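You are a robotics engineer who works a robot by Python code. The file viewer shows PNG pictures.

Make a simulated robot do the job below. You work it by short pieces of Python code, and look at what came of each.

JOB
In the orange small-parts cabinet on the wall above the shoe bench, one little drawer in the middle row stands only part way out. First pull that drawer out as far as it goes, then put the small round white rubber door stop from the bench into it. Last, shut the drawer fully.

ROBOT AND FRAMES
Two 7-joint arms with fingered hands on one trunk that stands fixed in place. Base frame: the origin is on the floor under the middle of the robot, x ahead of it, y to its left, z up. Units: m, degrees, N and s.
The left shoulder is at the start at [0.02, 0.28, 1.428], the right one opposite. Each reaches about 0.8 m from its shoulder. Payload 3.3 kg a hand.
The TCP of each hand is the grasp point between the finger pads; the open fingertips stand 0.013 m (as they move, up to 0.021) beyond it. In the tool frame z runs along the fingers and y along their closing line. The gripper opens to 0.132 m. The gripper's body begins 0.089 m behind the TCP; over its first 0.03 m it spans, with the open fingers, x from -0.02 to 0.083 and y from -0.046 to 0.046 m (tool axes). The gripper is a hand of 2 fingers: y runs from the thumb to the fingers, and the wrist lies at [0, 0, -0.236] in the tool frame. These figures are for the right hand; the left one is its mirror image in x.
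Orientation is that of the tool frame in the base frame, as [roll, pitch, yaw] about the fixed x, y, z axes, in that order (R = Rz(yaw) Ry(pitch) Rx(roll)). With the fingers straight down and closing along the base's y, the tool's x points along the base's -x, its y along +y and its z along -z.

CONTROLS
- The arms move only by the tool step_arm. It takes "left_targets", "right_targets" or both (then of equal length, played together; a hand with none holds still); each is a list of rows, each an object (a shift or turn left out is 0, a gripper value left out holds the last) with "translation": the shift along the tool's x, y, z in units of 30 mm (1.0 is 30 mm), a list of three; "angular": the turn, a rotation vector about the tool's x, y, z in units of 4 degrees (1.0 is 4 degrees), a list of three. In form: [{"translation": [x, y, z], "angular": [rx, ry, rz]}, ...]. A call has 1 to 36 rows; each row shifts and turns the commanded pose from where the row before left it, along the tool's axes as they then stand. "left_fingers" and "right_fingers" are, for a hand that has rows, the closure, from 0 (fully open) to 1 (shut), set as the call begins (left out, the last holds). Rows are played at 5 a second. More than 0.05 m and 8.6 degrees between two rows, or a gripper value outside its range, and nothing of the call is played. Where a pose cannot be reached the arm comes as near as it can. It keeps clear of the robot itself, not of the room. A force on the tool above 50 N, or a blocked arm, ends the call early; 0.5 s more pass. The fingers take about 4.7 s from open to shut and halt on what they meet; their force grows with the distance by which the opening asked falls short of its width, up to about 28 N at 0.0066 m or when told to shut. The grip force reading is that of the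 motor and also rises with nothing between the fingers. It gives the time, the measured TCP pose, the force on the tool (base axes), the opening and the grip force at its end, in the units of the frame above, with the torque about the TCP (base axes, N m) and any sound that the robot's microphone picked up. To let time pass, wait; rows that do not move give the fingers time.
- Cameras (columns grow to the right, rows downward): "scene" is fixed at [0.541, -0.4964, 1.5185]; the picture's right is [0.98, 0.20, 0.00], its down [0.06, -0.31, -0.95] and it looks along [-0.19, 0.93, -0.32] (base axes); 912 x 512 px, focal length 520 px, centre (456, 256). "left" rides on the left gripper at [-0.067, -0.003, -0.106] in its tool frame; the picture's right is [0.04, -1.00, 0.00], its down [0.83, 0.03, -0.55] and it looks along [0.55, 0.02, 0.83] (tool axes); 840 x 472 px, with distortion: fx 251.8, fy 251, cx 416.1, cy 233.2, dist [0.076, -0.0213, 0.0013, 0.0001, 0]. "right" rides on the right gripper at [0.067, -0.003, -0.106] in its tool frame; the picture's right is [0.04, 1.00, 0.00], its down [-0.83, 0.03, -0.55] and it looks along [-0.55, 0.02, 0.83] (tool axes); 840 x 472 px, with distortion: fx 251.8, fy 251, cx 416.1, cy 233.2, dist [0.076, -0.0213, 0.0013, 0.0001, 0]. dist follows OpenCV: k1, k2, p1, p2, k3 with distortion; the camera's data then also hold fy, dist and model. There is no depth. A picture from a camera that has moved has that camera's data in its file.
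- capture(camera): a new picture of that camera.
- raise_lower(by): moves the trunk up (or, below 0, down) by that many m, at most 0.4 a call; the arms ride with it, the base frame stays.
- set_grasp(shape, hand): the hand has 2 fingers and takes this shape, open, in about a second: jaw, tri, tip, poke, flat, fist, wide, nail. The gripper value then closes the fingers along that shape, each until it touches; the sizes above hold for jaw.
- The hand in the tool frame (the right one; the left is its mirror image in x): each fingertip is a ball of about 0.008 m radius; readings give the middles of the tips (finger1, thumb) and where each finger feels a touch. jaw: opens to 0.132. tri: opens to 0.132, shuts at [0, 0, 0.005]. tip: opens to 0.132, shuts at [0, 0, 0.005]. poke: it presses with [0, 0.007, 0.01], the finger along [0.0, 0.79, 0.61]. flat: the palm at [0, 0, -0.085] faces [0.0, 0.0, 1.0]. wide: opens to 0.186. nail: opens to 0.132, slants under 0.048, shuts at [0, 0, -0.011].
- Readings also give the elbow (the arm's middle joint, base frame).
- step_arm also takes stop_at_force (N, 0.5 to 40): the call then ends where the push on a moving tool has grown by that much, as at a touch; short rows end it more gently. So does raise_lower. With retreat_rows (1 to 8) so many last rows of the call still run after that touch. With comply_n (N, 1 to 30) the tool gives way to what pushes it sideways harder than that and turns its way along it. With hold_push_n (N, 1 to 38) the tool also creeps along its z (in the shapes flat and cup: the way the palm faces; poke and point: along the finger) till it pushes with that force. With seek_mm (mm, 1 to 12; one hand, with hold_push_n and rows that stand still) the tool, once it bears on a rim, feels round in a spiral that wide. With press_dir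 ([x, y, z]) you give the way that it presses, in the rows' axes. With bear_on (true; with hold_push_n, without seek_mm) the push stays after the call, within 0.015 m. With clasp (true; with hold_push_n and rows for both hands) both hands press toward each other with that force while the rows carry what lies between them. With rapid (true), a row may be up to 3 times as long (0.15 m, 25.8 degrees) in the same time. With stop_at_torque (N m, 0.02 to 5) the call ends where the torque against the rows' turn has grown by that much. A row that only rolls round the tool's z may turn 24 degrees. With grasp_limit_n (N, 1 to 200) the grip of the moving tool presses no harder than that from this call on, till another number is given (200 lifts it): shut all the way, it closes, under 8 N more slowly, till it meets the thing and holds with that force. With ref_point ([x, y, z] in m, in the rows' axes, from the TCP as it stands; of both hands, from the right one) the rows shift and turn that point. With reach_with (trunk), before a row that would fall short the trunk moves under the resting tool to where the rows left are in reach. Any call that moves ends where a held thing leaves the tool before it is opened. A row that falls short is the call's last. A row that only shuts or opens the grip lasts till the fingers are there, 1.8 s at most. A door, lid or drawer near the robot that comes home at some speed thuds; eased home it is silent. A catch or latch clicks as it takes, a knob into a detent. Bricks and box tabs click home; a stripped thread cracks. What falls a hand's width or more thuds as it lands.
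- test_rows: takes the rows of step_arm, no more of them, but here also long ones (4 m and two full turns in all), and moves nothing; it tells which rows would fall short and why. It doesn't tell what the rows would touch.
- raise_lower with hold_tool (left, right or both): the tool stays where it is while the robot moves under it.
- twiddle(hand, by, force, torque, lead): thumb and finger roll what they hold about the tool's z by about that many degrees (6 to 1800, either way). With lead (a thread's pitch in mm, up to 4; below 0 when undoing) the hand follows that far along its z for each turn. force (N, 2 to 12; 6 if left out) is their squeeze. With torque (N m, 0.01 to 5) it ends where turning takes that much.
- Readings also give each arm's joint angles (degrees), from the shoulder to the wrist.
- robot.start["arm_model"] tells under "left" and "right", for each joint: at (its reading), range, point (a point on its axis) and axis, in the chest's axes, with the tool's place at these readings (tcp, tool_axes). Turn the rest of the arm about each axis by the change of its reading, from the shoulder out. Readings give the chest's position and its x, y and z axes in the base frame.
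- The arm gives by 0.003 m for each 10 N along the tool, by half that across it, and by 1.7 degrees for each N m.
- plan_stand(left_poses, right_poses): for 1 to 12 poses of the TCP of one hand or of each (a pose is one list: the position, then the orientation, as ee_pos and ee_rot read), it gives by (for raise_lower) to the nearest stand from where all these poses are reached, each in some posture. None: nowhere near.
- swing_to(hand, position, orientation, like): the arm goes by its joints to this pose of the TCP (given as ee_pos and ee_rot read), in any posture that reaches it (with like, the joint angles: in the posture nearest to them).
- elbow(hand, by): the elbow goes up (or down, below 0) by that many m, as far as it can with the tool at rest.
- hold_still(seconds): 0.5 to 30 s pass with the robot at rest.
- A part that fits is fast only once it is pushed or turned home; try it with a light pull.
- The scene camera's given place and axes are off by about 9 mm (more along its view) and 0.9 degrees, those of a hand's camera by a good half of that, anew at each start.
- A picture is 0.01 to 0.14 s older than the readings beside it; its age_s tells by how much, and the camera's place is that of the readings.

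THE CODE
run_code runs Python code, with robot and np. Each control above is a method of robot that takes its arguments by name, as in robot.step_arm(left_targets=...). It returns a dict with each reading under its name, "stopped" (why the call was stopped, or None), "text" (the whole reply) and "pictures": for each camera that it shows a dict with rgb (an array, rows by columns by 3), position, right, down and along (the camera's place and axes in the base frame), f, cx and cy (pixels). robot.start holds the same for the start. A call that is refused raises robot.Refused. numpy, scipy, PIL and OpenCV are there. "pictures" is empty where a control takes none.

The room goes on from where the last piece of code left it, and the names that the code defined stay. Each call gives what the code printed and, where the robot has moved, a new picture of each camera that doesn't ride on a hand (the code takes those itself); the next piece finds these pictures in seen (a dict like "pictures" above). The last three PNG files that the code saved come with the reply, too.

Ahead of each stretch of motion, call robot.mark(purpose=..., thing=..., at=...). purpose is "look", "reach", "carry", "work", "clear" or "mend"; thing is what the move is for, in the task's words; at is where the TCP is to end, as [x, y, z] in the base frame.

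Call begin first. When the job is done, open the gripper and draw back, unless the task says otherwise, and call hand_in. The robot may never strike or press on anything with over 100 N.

Request:
begin()

```text
The code runs in /workdir/runs/start0.
time_s: 0.0
left_ee_pos: [0.3065, 0.4582, 1.462]
left_ee_rot: [-179.9, -0.1, 180.0]
left_contact_force: [-0.2, 0.2, -0.3]
left_wrist_torque: [-0.01, 0.01, -0.03]
left_width: 0.1319
left_grip_force: 0.0
left_shape: jaw
left_fingertips: [[-0.0005, 0.0739, 0.0046], [-0.0004, -0.0753, 0.005]]
left_joint angles: [161.0, 3.4, 121.7, 78.4, 83.9, 75.5, -63.5]
left_elbow: [0.1302, 0.3223, 1.698]
right_ee_pos: [0.2846, 0.0108, 1.4633]
right_ee_rot: [-179.8, 0.1, -180.0]
right_contact_force: [0.3, -0.7, -0.1]
right_wrist_torque: [0.02, 0.01, 0.02]
right_width: 0.1321
right_grip_force: 0.0
right_shape: jaw
right_fingertips: [[0.0008, 0.0743, 0.0048], [0.0, -0.0741, 0.0036]]
right_joint angles: [164.8, -19.4, -123.4, 67.0, -59.2, 87.0, 89.5]
right_elbow: [0.1048, -0.1619, 1.6803]
trunk travel left (down, up): [-0.709, 0.051]
chest position: [0.0044, 0.0034, 1.4267]
chest axes: [[1.0, 0.0, -0.0029], [0.0, 1.0, -0.0019], [0.0029, 0.0019, 1.0]]
at 0 s; pictures: scene
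```

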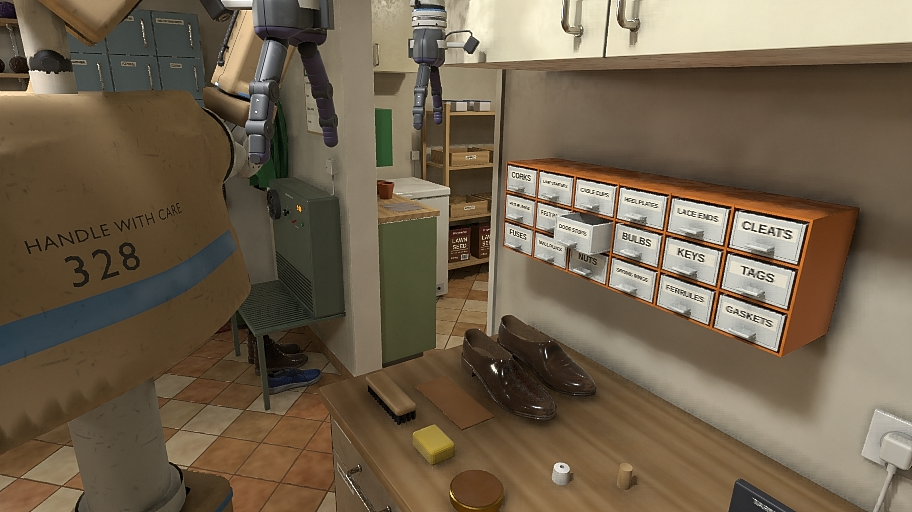

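```python
from PIL import Image
import cv2, json
print(robot.start.keys())
print(robot.start['arm_model'])
P={}
for c in ['scene','left','right']:
    r=robot.capture(camera=c)
    p=r['pictures'][c]; P[c]=p
    print(c,{k:v for k,v in p.items() if k!='rgb'})
    if c!='scene': Image.fromarray(p['rgb']).resize((1680,944),Image.LANCZOS).save(c+'.png')
Image.fromarray(P['scene']['rgb']).crop((480,130,880,380)).resize((1600,1000),Image.LANCZOS).save('z.png')
```

```text
dict_keys(['stopped', 'text', 'time_s', 'left_ee_pos', 'left_ee_rot', 'left_contact_force', 'left_wrist_torque', 'left_width', 'left_grip_force', 'left_shape', 'left_fingertips', 'left_joint angles', 'left_elbow', 'right_ee_pos', 'right_ee_rot', 'right_contact_force', 'right_wrist_torque', 'right_width', 'right_grip_force', 'right_shape', 'right_fingertips', 'right_joint angles', 'right_elbow', 'trunk travel left (down, up)', 'chest position', 'chest axes', 'pictures', 'arm_model'])
{'left': {'at': [160.96, 3.43, 121.67, 78.38, 83.88, 75.5, -63.54], 'range': [[-66.0, 170.0], [-23.0, 147.0], [-147.0, 147.0], [2.0, 144.0], [-84.0, 84.0], [-115.0, 115.0], [-172.0, 172.0]], 'point': [[0.0166, 0.2114, 0.0014], [0.0166, 0.2775, 0.0015], [0.0448, 0.2826, 0.084], [0.1243, 0.3185, 0.2704], [0.2366, 0.4824, 0.2934], [0.298, 0.4519, 0.2759], [0.2983, 0.4521, 0.2209]], 'axis': [[0.0, -1.0, -0.0019], [-0.9461, -0.0006, 0.3239], [-0.3234, -0.0581, -0.9445], [-0.8154, 0.5237, 0.2469], [-0.22, 0.1143, -0.9688], [0.4456, 0.8952, 0.0044], [-0.0043, -0.0028, 1.0]], 'slides': [False, False, False, False, False, False, False], 'tcp': [0.299, 0.4526, 0.0396], 'tool_axes': [[-1.0, 0.0, -0.0043], [0.0, 1.0, 0.0028], [0.0043, 0.0028, -1.0]]}, 'right': {'at': [164.77, -19.43, -123.39, 67.01, -59.22, 87.01, 89.47], 'range': [[-66.0,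 170.0], [-23.0, 147.0], [-147.0, 147.0], [2.0, 144.0], [-84.0, 84.0], [-115.0, 115.0], [-172.0, 172.0]], 'point': [[0.0166, -0.2169, 0.0005], [0.0166, -0.283, 0.0004], [0.038, -0.254, 0.08], [0.1011, -0.1643, 0.2541], [0.2051, 0.0049, 0.2781], [0.2758, 0.0043, 0.2748], [0.2761, 0.0045, 0.2198]], 'axis': [[0.0, -1.0, -0.0019], [0.9655, 0.0005, -0.2604], [0.2456, 0.331, 0.9111], [-0.8538, 0.5189, 0.0416], [0.0468, -0.0032, 0.9989], [0.0086, 1.0, 0.0028], [0.0053, 0.0028, -1.0]], 'slides': [False, False, False, False, False, False, False], 'tcp': [0.277, 0.005, 0.0385], 'tool_axes': [[-1.0, -0.0006, -0.0053], [-0.0006, 1.0, 0.0028], [0.0053, 0.0028, -1.0]]}}
scene {'position': array([ 0.541 , -0.4964,  1.5185]), 'right': array([0.9802, 0.1979, 0.    ]), 'down': array([ 0.063, -0.312, -0.948]), 'along': array([-0.1876,  0.9292, -0.3183]), 'f': 520.0, 'cx': 456.0, 'cy': 256.0, 'age_s': 0.037}
left {'position': array([0.3732, 0.4546, 1.5693]), 'right': array([-0.0404, -0.9992,  0.0019]), 'down': array([-0.8319,  0.0346,  0.5538]), 'along': array([-0.5535,  0.0208, -0.8326]), 'f': 251.8, 'cx': 416.1, 'cy': 233.2, 'fy': 251.0, 'dist': array([ 0.076 , -0.0213,  0.0013,  0.0001,  0.    ]), 'model': 'radial', 'age_s': 0.021}
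right {'position': array([0.2172, 0.0085, 1.5695]), 'right': array([-0.0405,  0.9991, -0.0013]), 'down': array([0.8321, 0.0344, 0.5536]), 'along': array([ 0.5532,  0.0213, -0.8328]), 'f': 251.8, 'cx': 416.1, 'cy': 233.2, 'fy': 251.0, 'dist': array([ 0.076 , -0.0213,  0.0013,  0.0001,  0.    ]), 'model': 'radial', 'age_s': 0.036}
at 0 s; pictures: left.png, right.png, z.png
```

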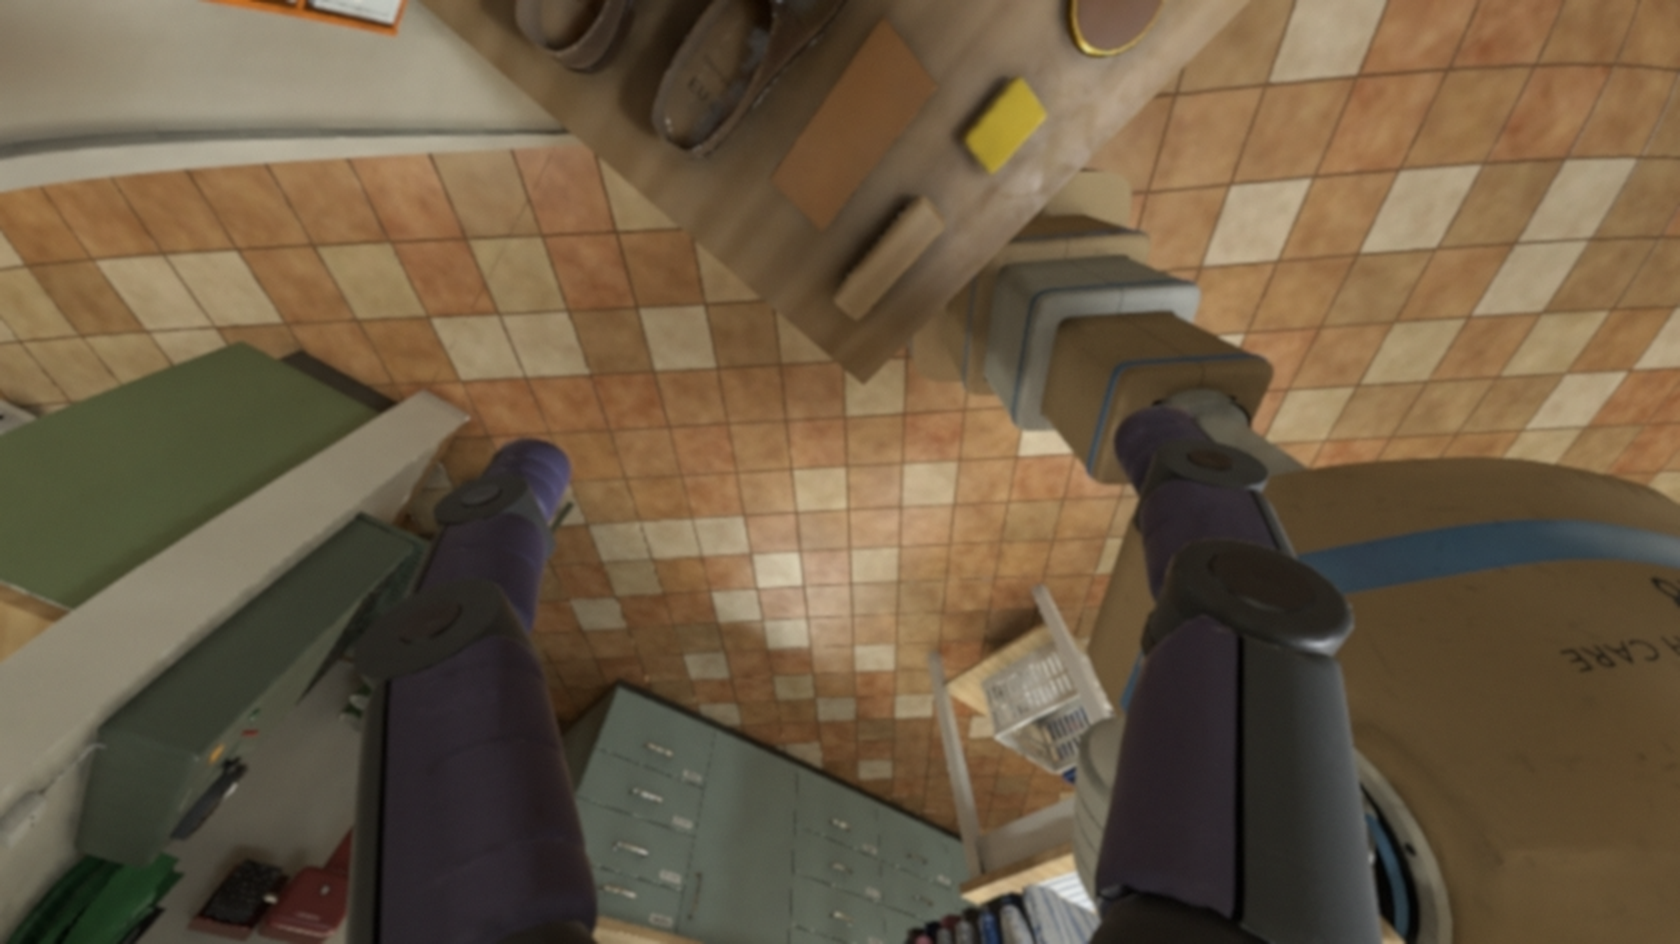

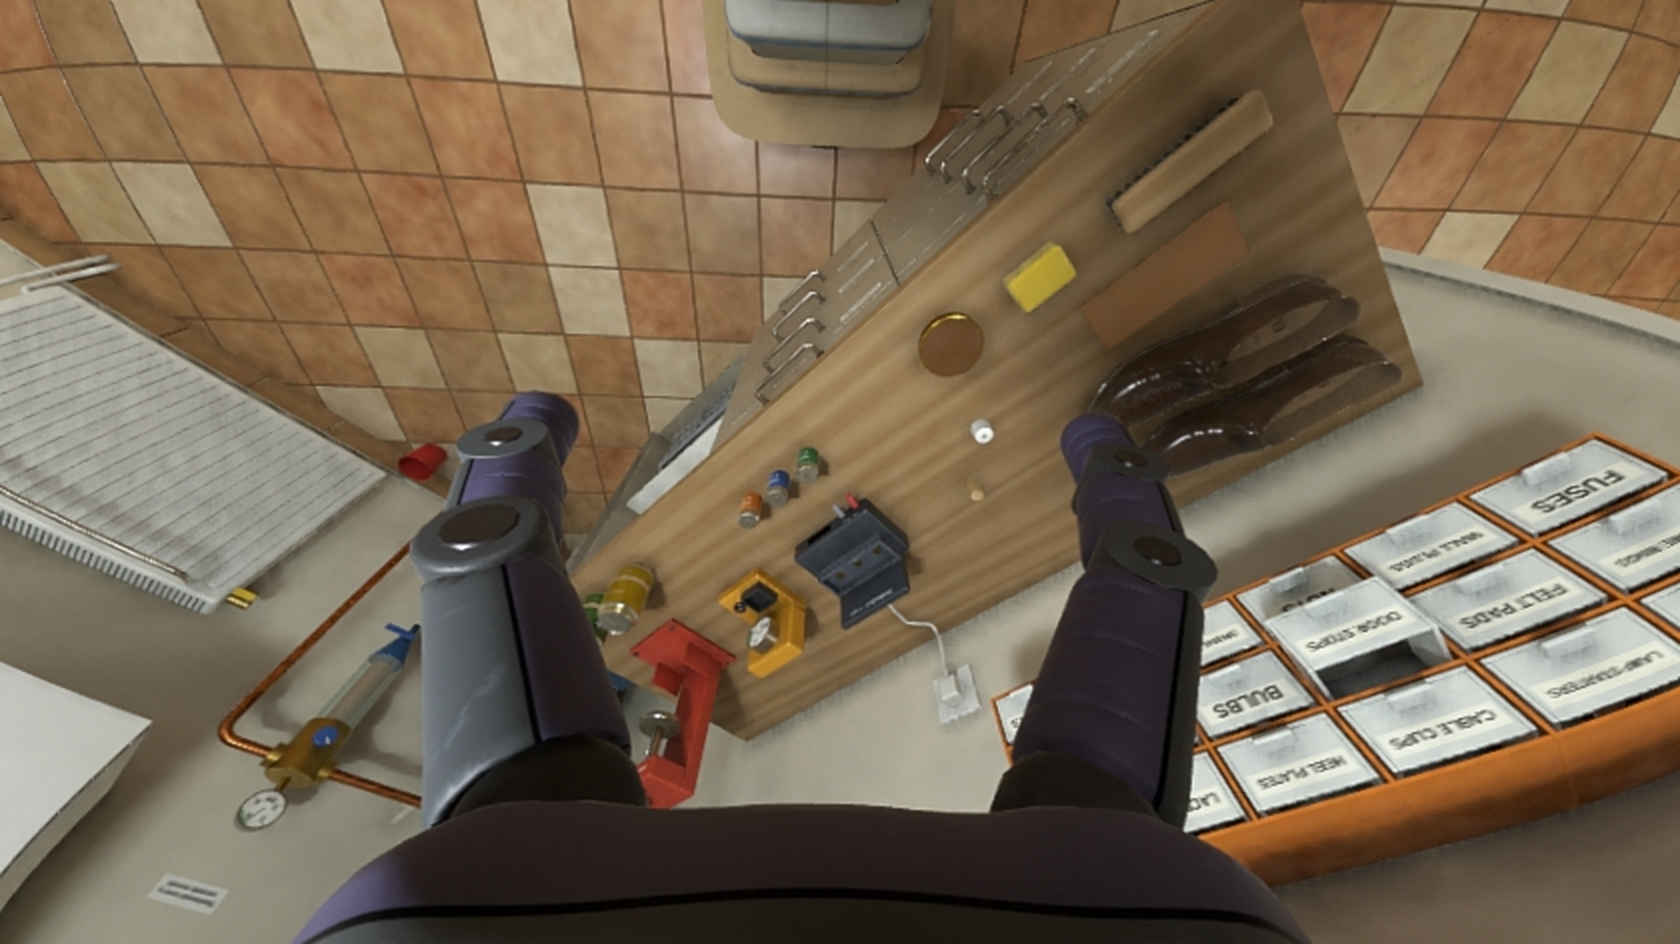

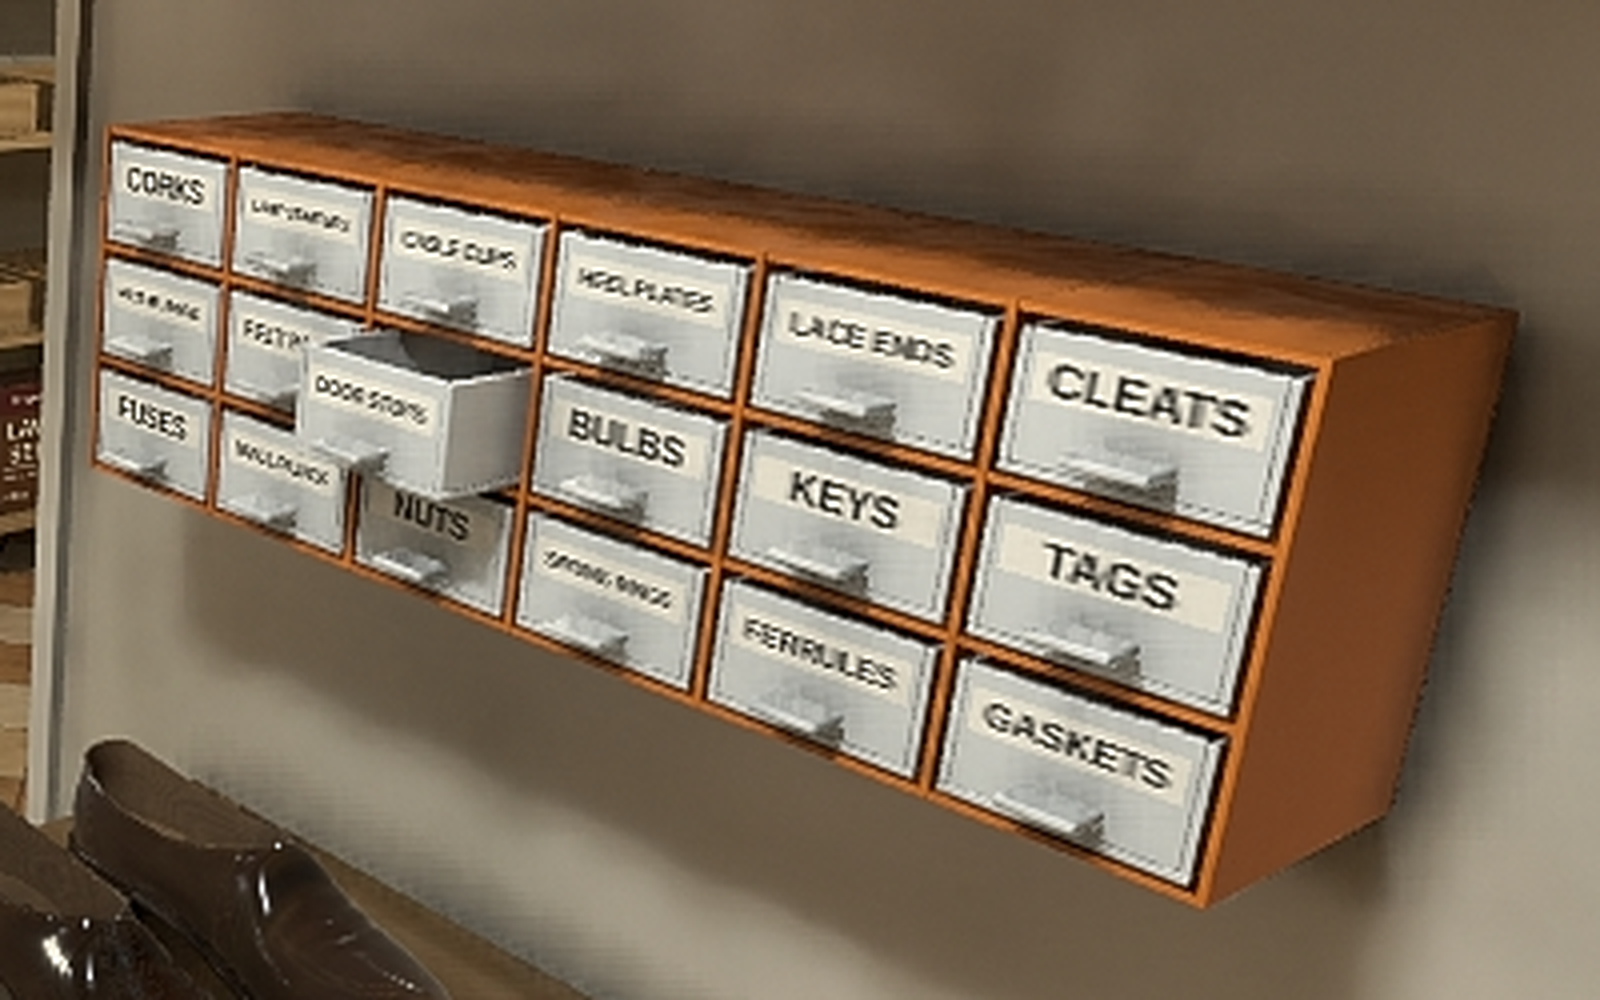

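```python
from PIL import ImageDraw
from scipy.spatial.transform import Rotation as Rot
def ray(p,u,v):
    if 'dist' in p:
        K=np.array([[p['f'],0,p['cx']],[0,p['fy'],p['cy']],[0,0,1]])
        x,y=cv2.undistortPointsIter(np.array([[[u,v]]],float),K,np.array(p['dist']),None,None,(3,100,1e-9))[0,0]
    else:
        x,y=(u-p['cx'])/p['f'],(v-p['cy'])/p['f']
    d=np.array(p['right'])*x+np.array(p['down'])*y+np.array(p['along'])
    return np.array(p['position']),d/np.linalg.norm(d)
def proj(p,X):
    X=np.atleast_2d(X)-np.array(p['position'])
    c=np.stack([X@p['right'],X@p['down'],X@p['along']],1)
    if 'dist' in p:
        K=np.array([[p['f'],0,p['cx']],[0,p['fy'],p['cy']],[0,0,1]])
        return cv2.projectPoints(c,np.zeros(3),np.zeros(3),K,np.array(p['dist']))[0][:,0]
    return np.stack([p['cx']+p['f']*c[:,0]/c[:,2],p['cy']+p['f']*c[:,1]/c[:,2]],1)
def tri(*rs):
    A=np.zeros((3,3));b=np.zeros(3)
    for o,d in rs:
        M=np.eye(3)-np.outer(d,d);A+=M;b+=M@o
    X=np.linalg.solve(A,b)
    return X,[round(float(np.linalg.norm(np.cross(X-o,d))),4) for o,d in rs]
def zoom(p,box,s,name,pts=None,step=10):
    im=Image.fromarray(p['rgb']).crop(box).resize(((box[2]-box[0])*s,(box[3]-box[1])*s),Image.BICUBIC)
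    d=ImageDraw.Draw(im)
    for u in range((box[0]//step+1)*step,box[2],step):
        x=(u+.5-box[0])*s; d.line([x,0,x,8],fill='red'); d.text((x+2,8),str(u),fill='red')
    for v in range((box[1]//step+1)*step,box[3],step):
        y=(v+.5-box[1])*s; d.line([0,y,8,y],fill='red'); d.text((10,y-4),str(v),fill='red')
    if pts is not None:
        for u,v in pts:
            x=(u+.5-box[0])*s;y=(v+.5-box[1])*s
            d.ellipse([x-3,y-3,x+3,y+3],outline='lime')
    im.save(name)
zoom(P['scene'],(530,175,650,285),10,'a.png')
zoom(P['right'],(600,260,780,400),8,'b.png')
zoom(P['scene'],(530,440,660,510),8,'c.png')
```

```text
at 0 s; pictures: a.png, b.png, c.png
```

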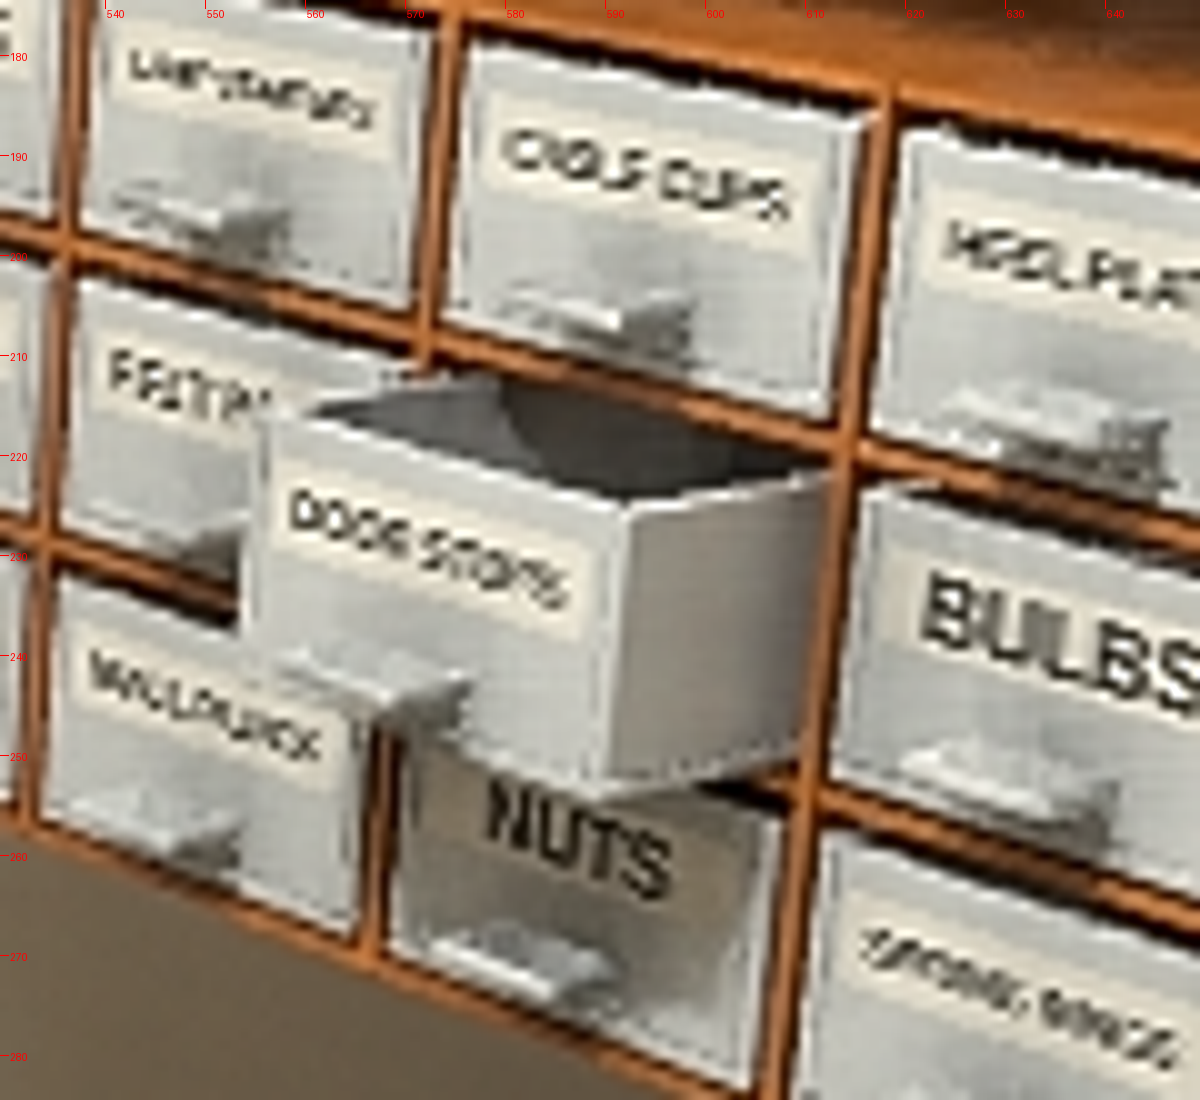

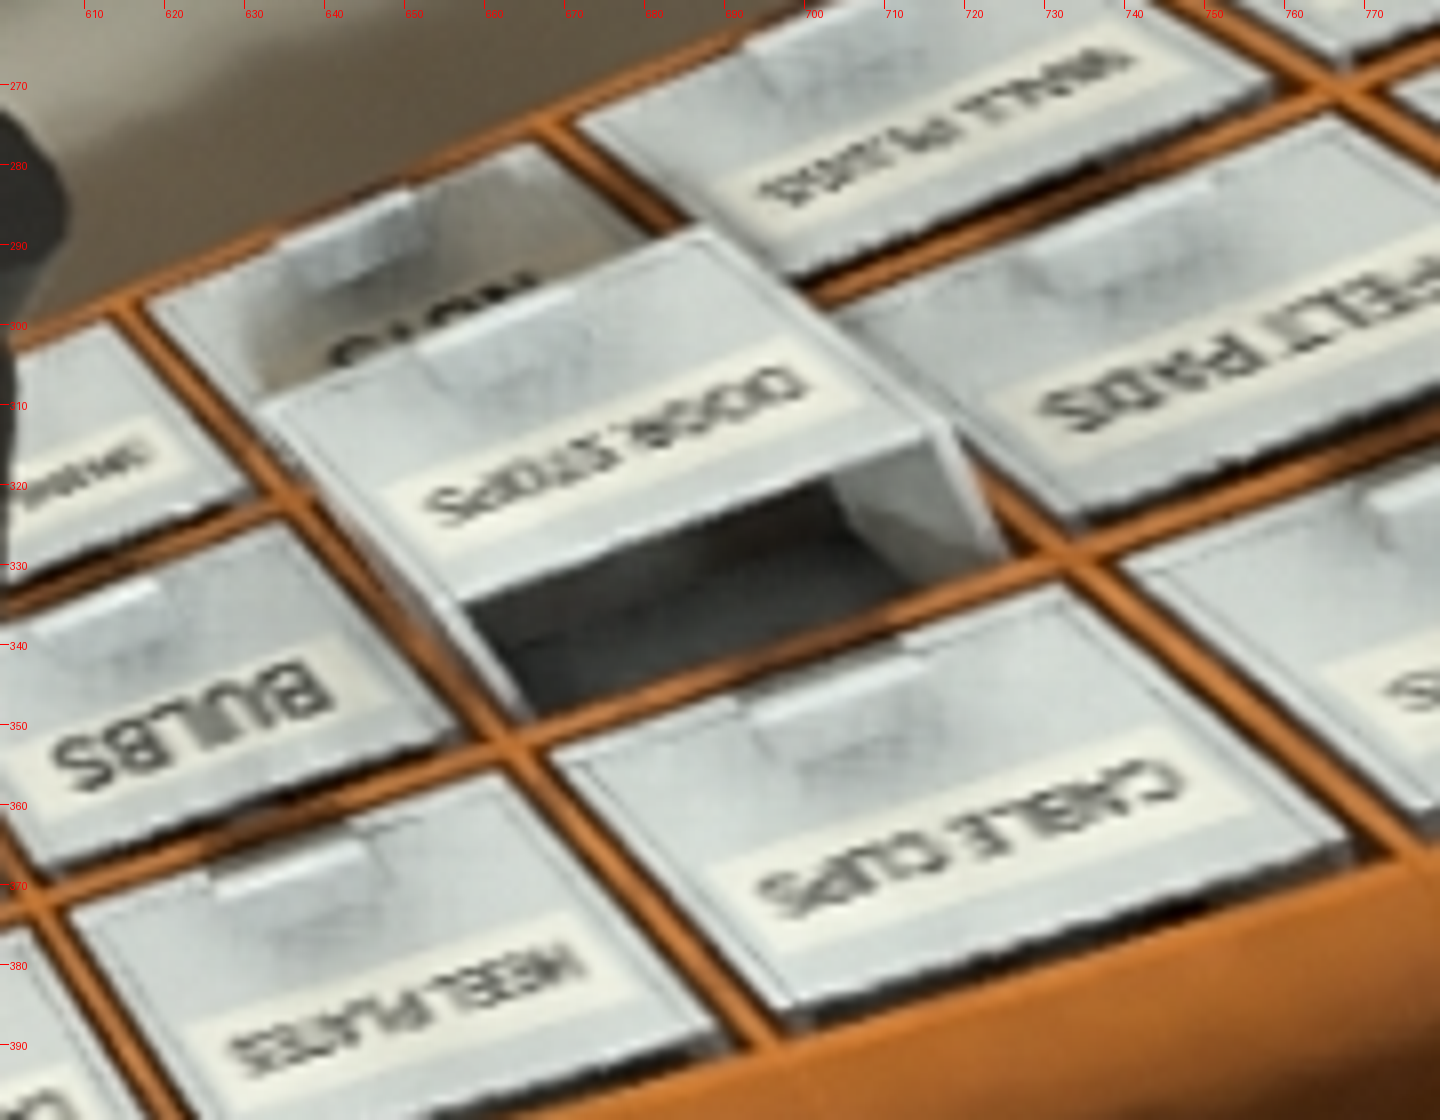

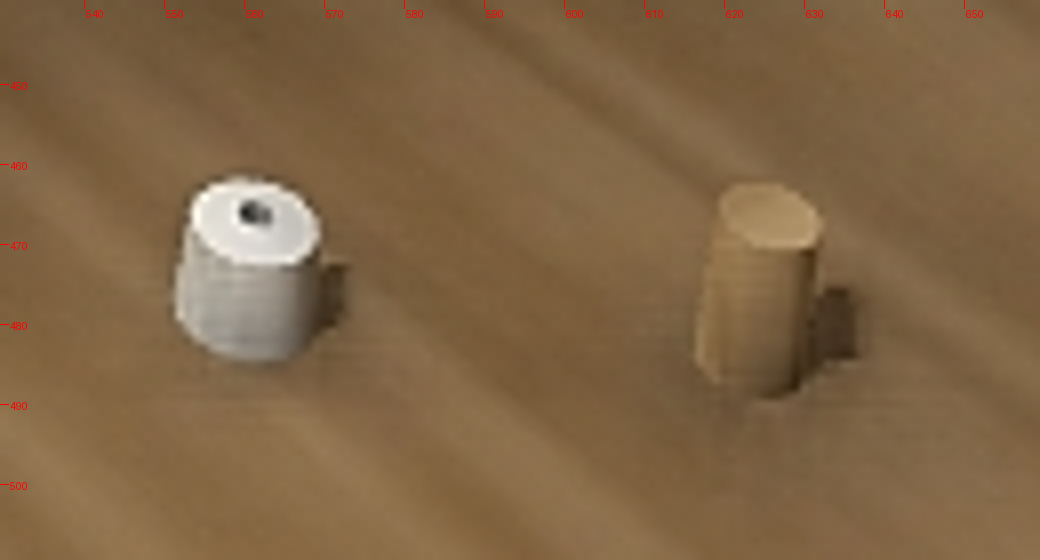

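```python
def S(x,y): return (530+x/10-.5,175+y/10-.5)
def Rr(x,y): return (600+x/8-.5,260+y/8-.5)
pairs={
'TL':(S(258,415),Rr(945,420)),
'TR':(S(628,512),Rr(435,603)),
'BR':(S(600,800),Rr(257,410)),
'BL':(S(238,680),Rr(703,222)),
'g_mid_TL':(S(425,340),Rr(1072,556)),
'g_mid_TR':(S(845,445),Rr(510,747)),
'g_mid_BR':(S(808,795),Rr(287,497)),
'g_top_L':(S(452,12),Rr(1410,858)),
'g_top_R':(S(885,100),Rr(765,1045)),
'g_bot_L':(S(368,963),Rr(543,122)),
'g_2':(S(45,540),Rr(1345,92)),
'stop':((561.3,466.8),(491.5,216.5)),
'cork':((625.7,466.4),(488.5,246.5)),
'tin':((476.5,489),(475,173)),
'benchcorner':((320,388),(650,-10)),
'cabBL':((503,246),(797,216.5)),
'cabBR':((781,356.5),(496,349)),
}
T={}
for k,(a,b) in pairs.items():
    X,e=tri(ray(P['scene'],*a),ray(P['right'],*b));T[k]=X
    print(k,X.round(4),e)
zoom(P['right'],(450,140,560,270),8,'b.png')
zoom(P['scene'],(700,200,820,360),8,'a.png')
```

```text
TL [0.5381 0.5041 1.2758] [0.0054, 0.0054]
TR [0.6044 0.4403 1.2761] [0.0044, 0.0044]
BR [0.6046 0.4399 1.2226] [0.0057, 0.0057]
BL [0.5377 0.5039 1.2219] [0.0054, 0.0054]
g_mid_TL [0.5694 0.544  1.2828] [0.0053, 0.0053]
g_mid_TR [0.6441 0.4721 1.283 ] [0.0049, 0.0049]
g_mid_BR [0.6442 0.4714 1.2158] [0.0056, 0.0056]
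g_top_L [0.5693 0.541  1.3482] [0.0043, 0.0043]
g_top_R [0.6445 0.4717 1.3463] [0.004, 0.004]
g_bot_L [0.5685 0.5427 1.1521] [0.0071, 0.0071]
g_2 [0.4943 0.6127 1.2194] [0.0064, 0.0064]
stop [0.5784 0.2437 0.9087] [0.0079, 0.0079]
cork [0.6818 0.2531 0.9194] [0.0076, 0.0076]
tin [0.4475 0.1723 0.9031] [0.0092, 0.0092]
benchcorner [0.0751 0.4267 0.8892] [0.0266, 0.0266]
cabBL [0.4213 0.6825 1.1537] [0.0073, 0.0073]
cabBR [0.8752 0.2574 1.1434] [0.006, 0.006]
at 0 s; pictures: b.png, a.png
```

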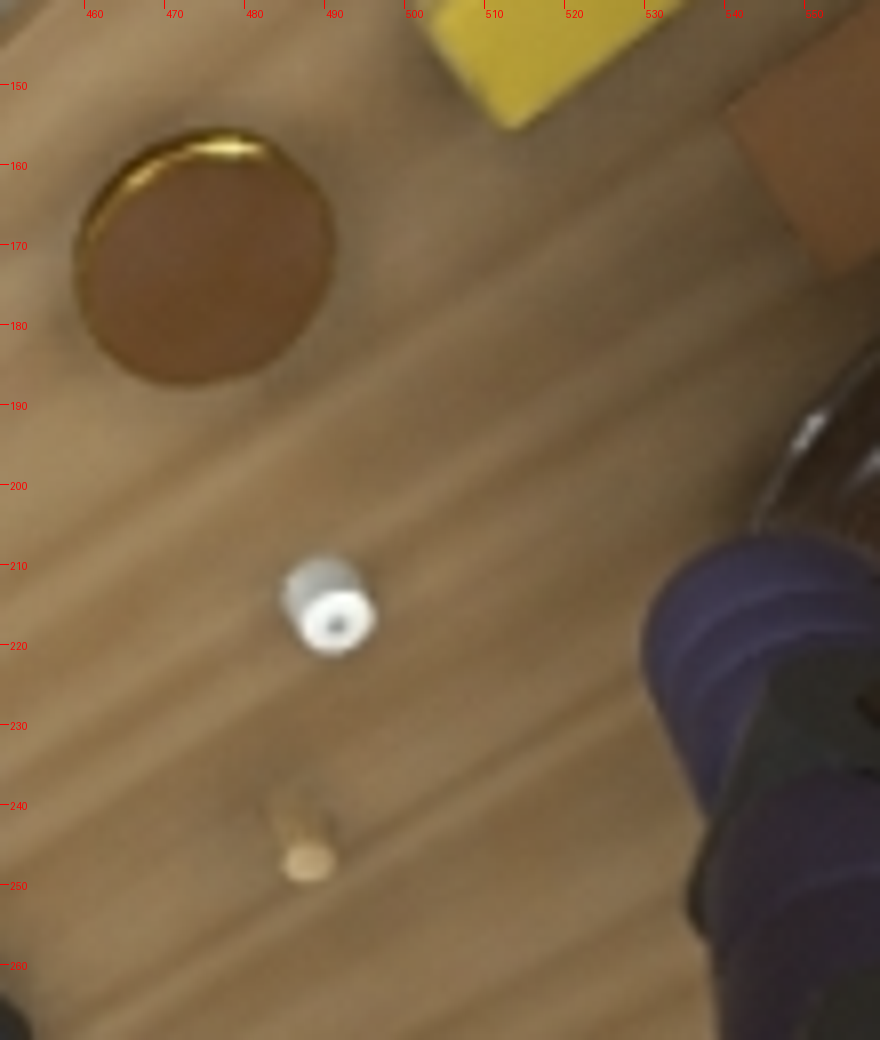

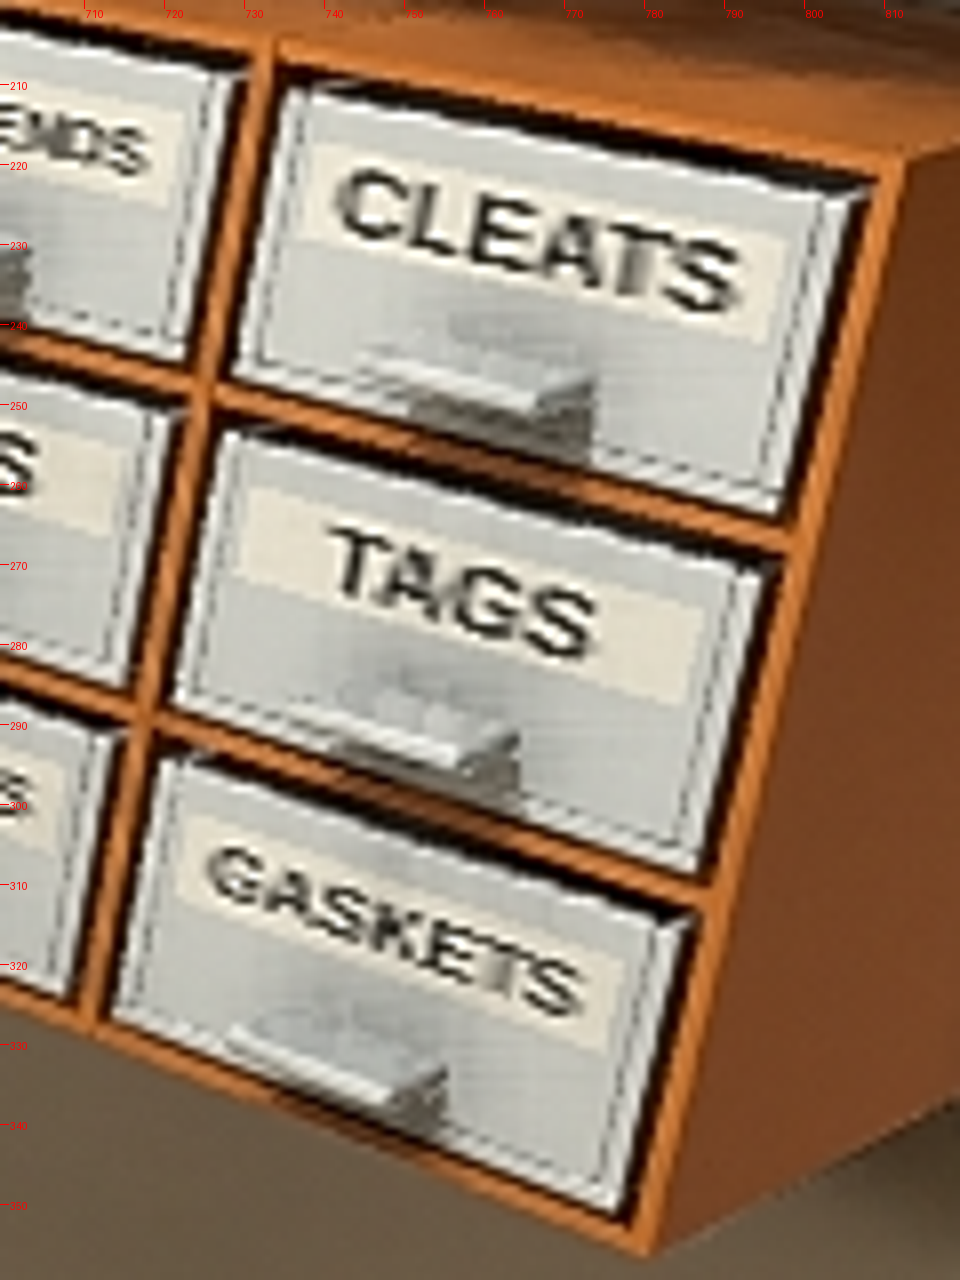

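```python
zoom(P['scene'],(380,0,660,140),6,'a.png',step=20)
zoom(P['scene'],(640,0,912,240),5,'b.png',step=20)
zoom(P['scene'],(190,0,370,180),6,'c.png',step=20)
```

```text
at 0 s; pictures: a.png, b.png, c.png
```

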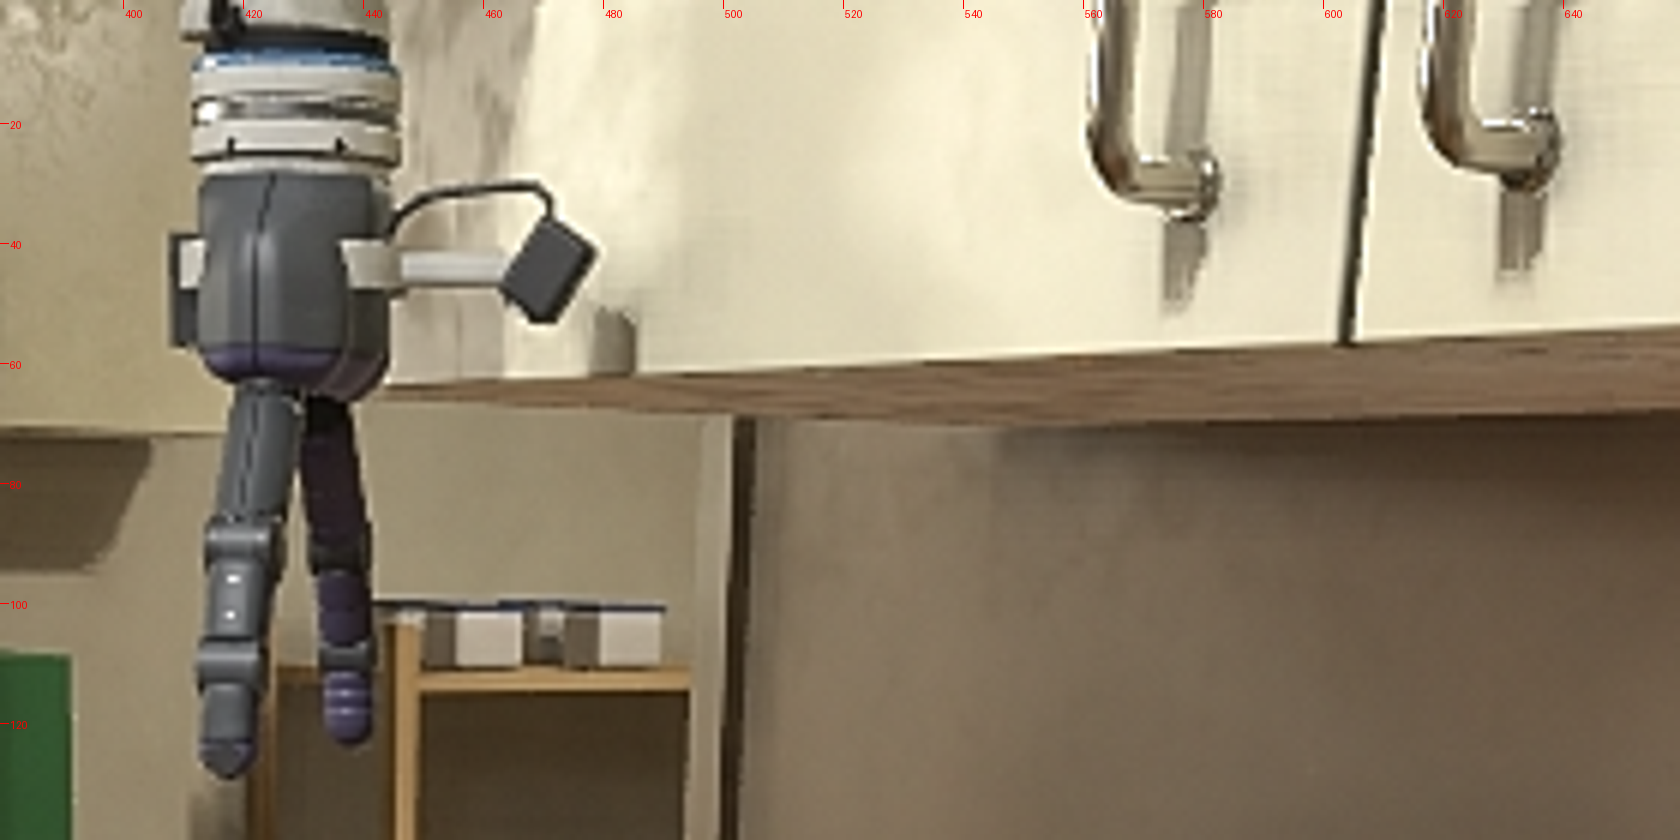

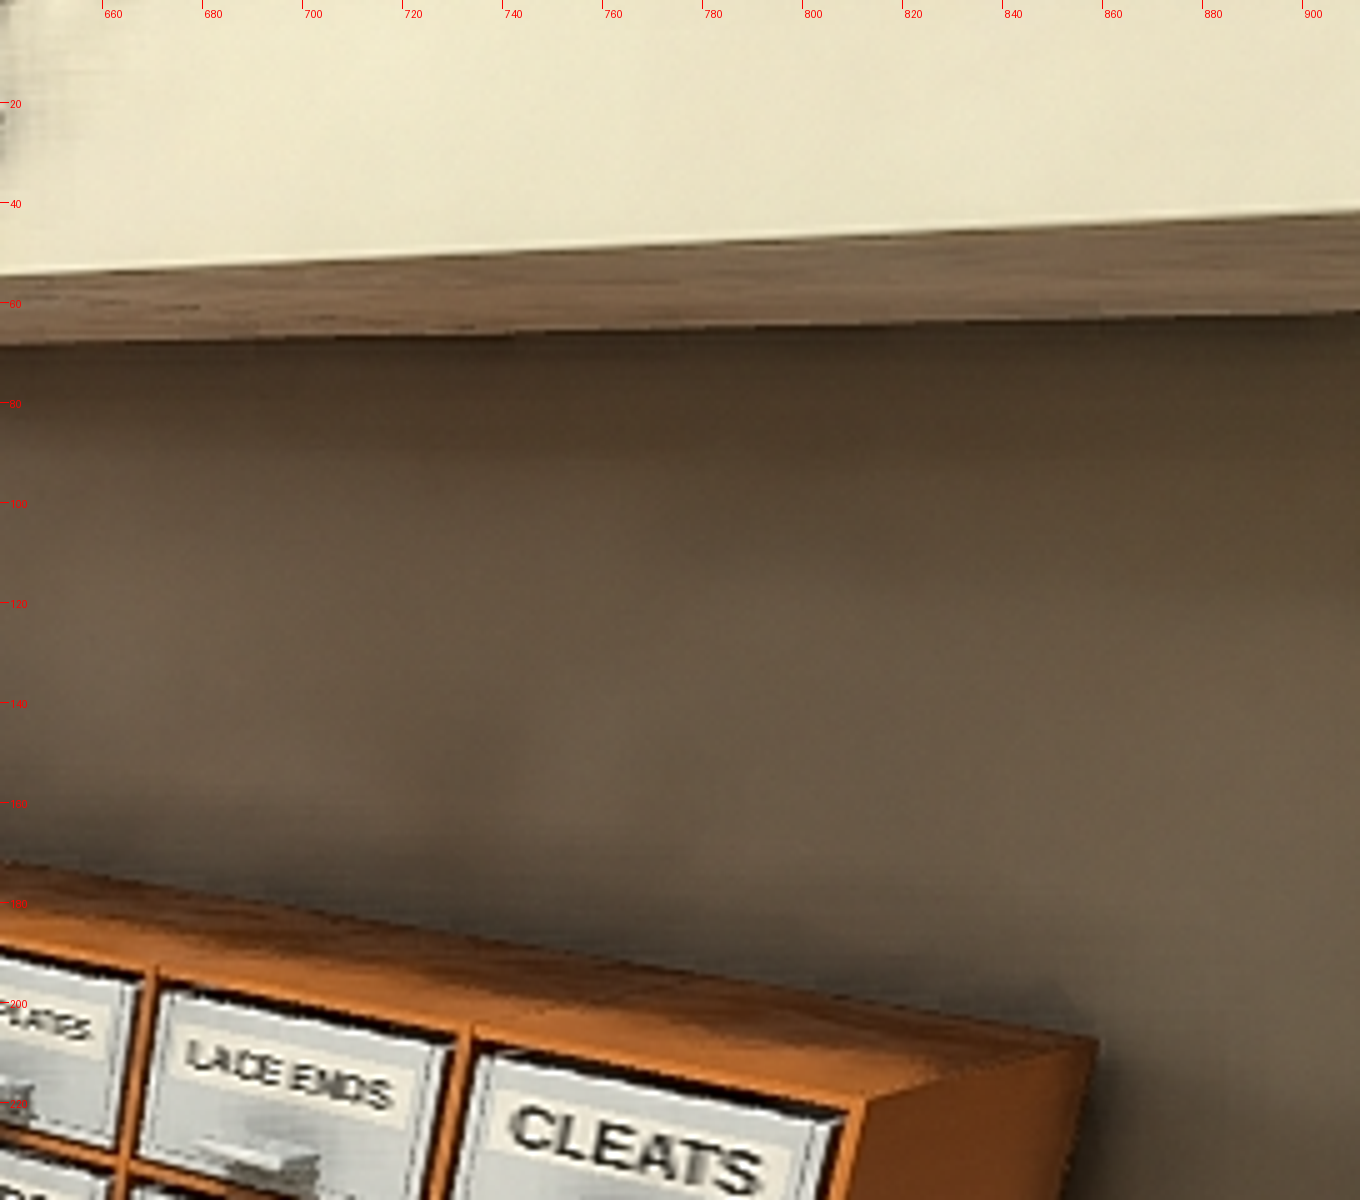

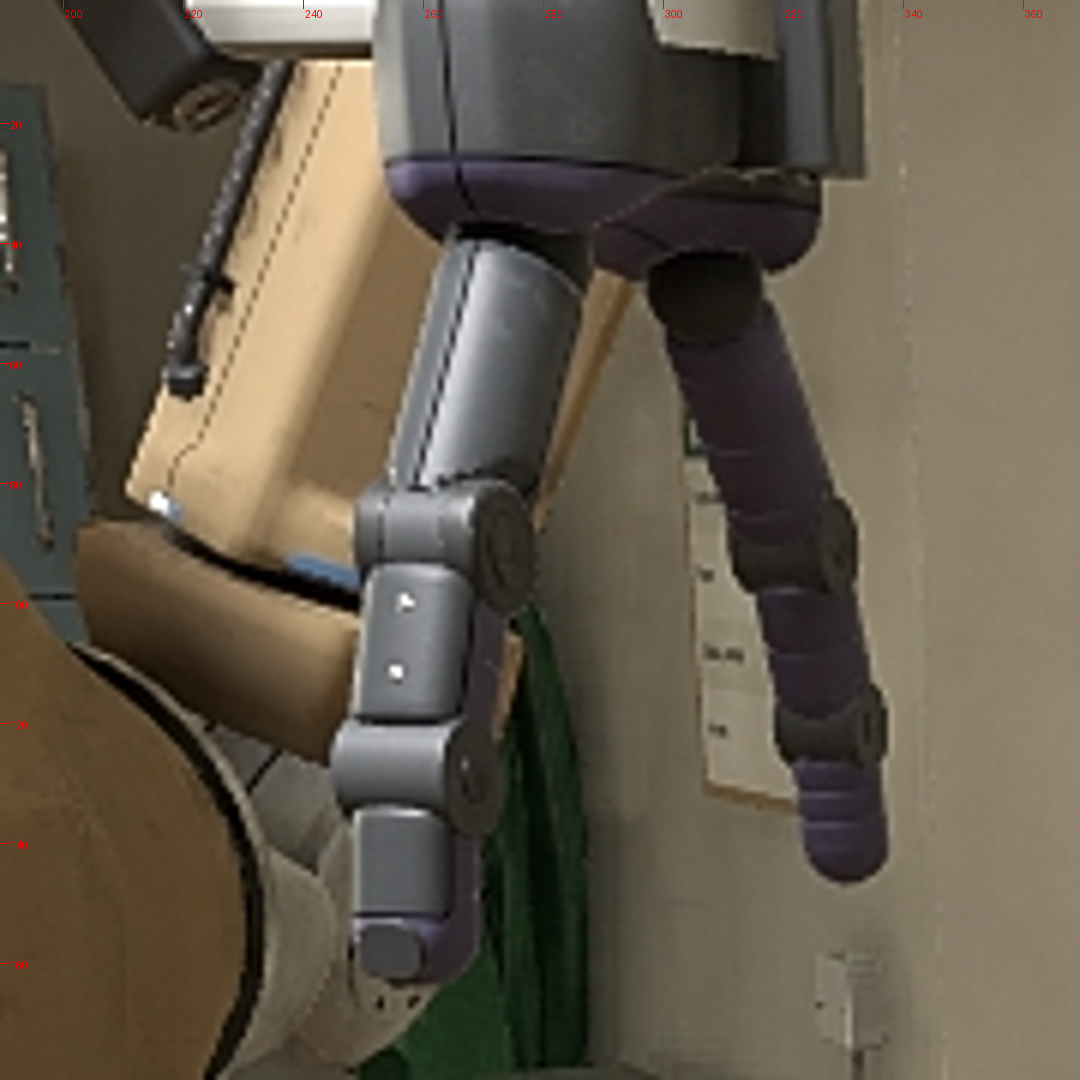

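```python
zoom(P['left'],(200,190,320,290),8,'a.png')
zoom(P['left'],(530,170,650,270),8,'b.png')
a=Image.open('a.png');b=Image.open('b.png');c=Image.new('RGB',(1920,800));c.paste(a,(0,0));c.paste(b,(960,0));c.save('l.png')
zoom(P['right'],(200,170,320,270),8,'a.png')
zoom(P['right'],(500,170,620,270),8,'b.png')
a=Image.open('a.png');b=Image.open('b.png');c=Image.new('RGB',(1920,800));c.paste(a,(0,0));c.paste(b,(960,0));c.save('r.png')
Image.open('l.png').save('l2.png')
zoom(P['scene'],(310,330,530,512),6,'c.png')
```

```text
at 0 s; pictures: r.png, l2.png, c.png
```

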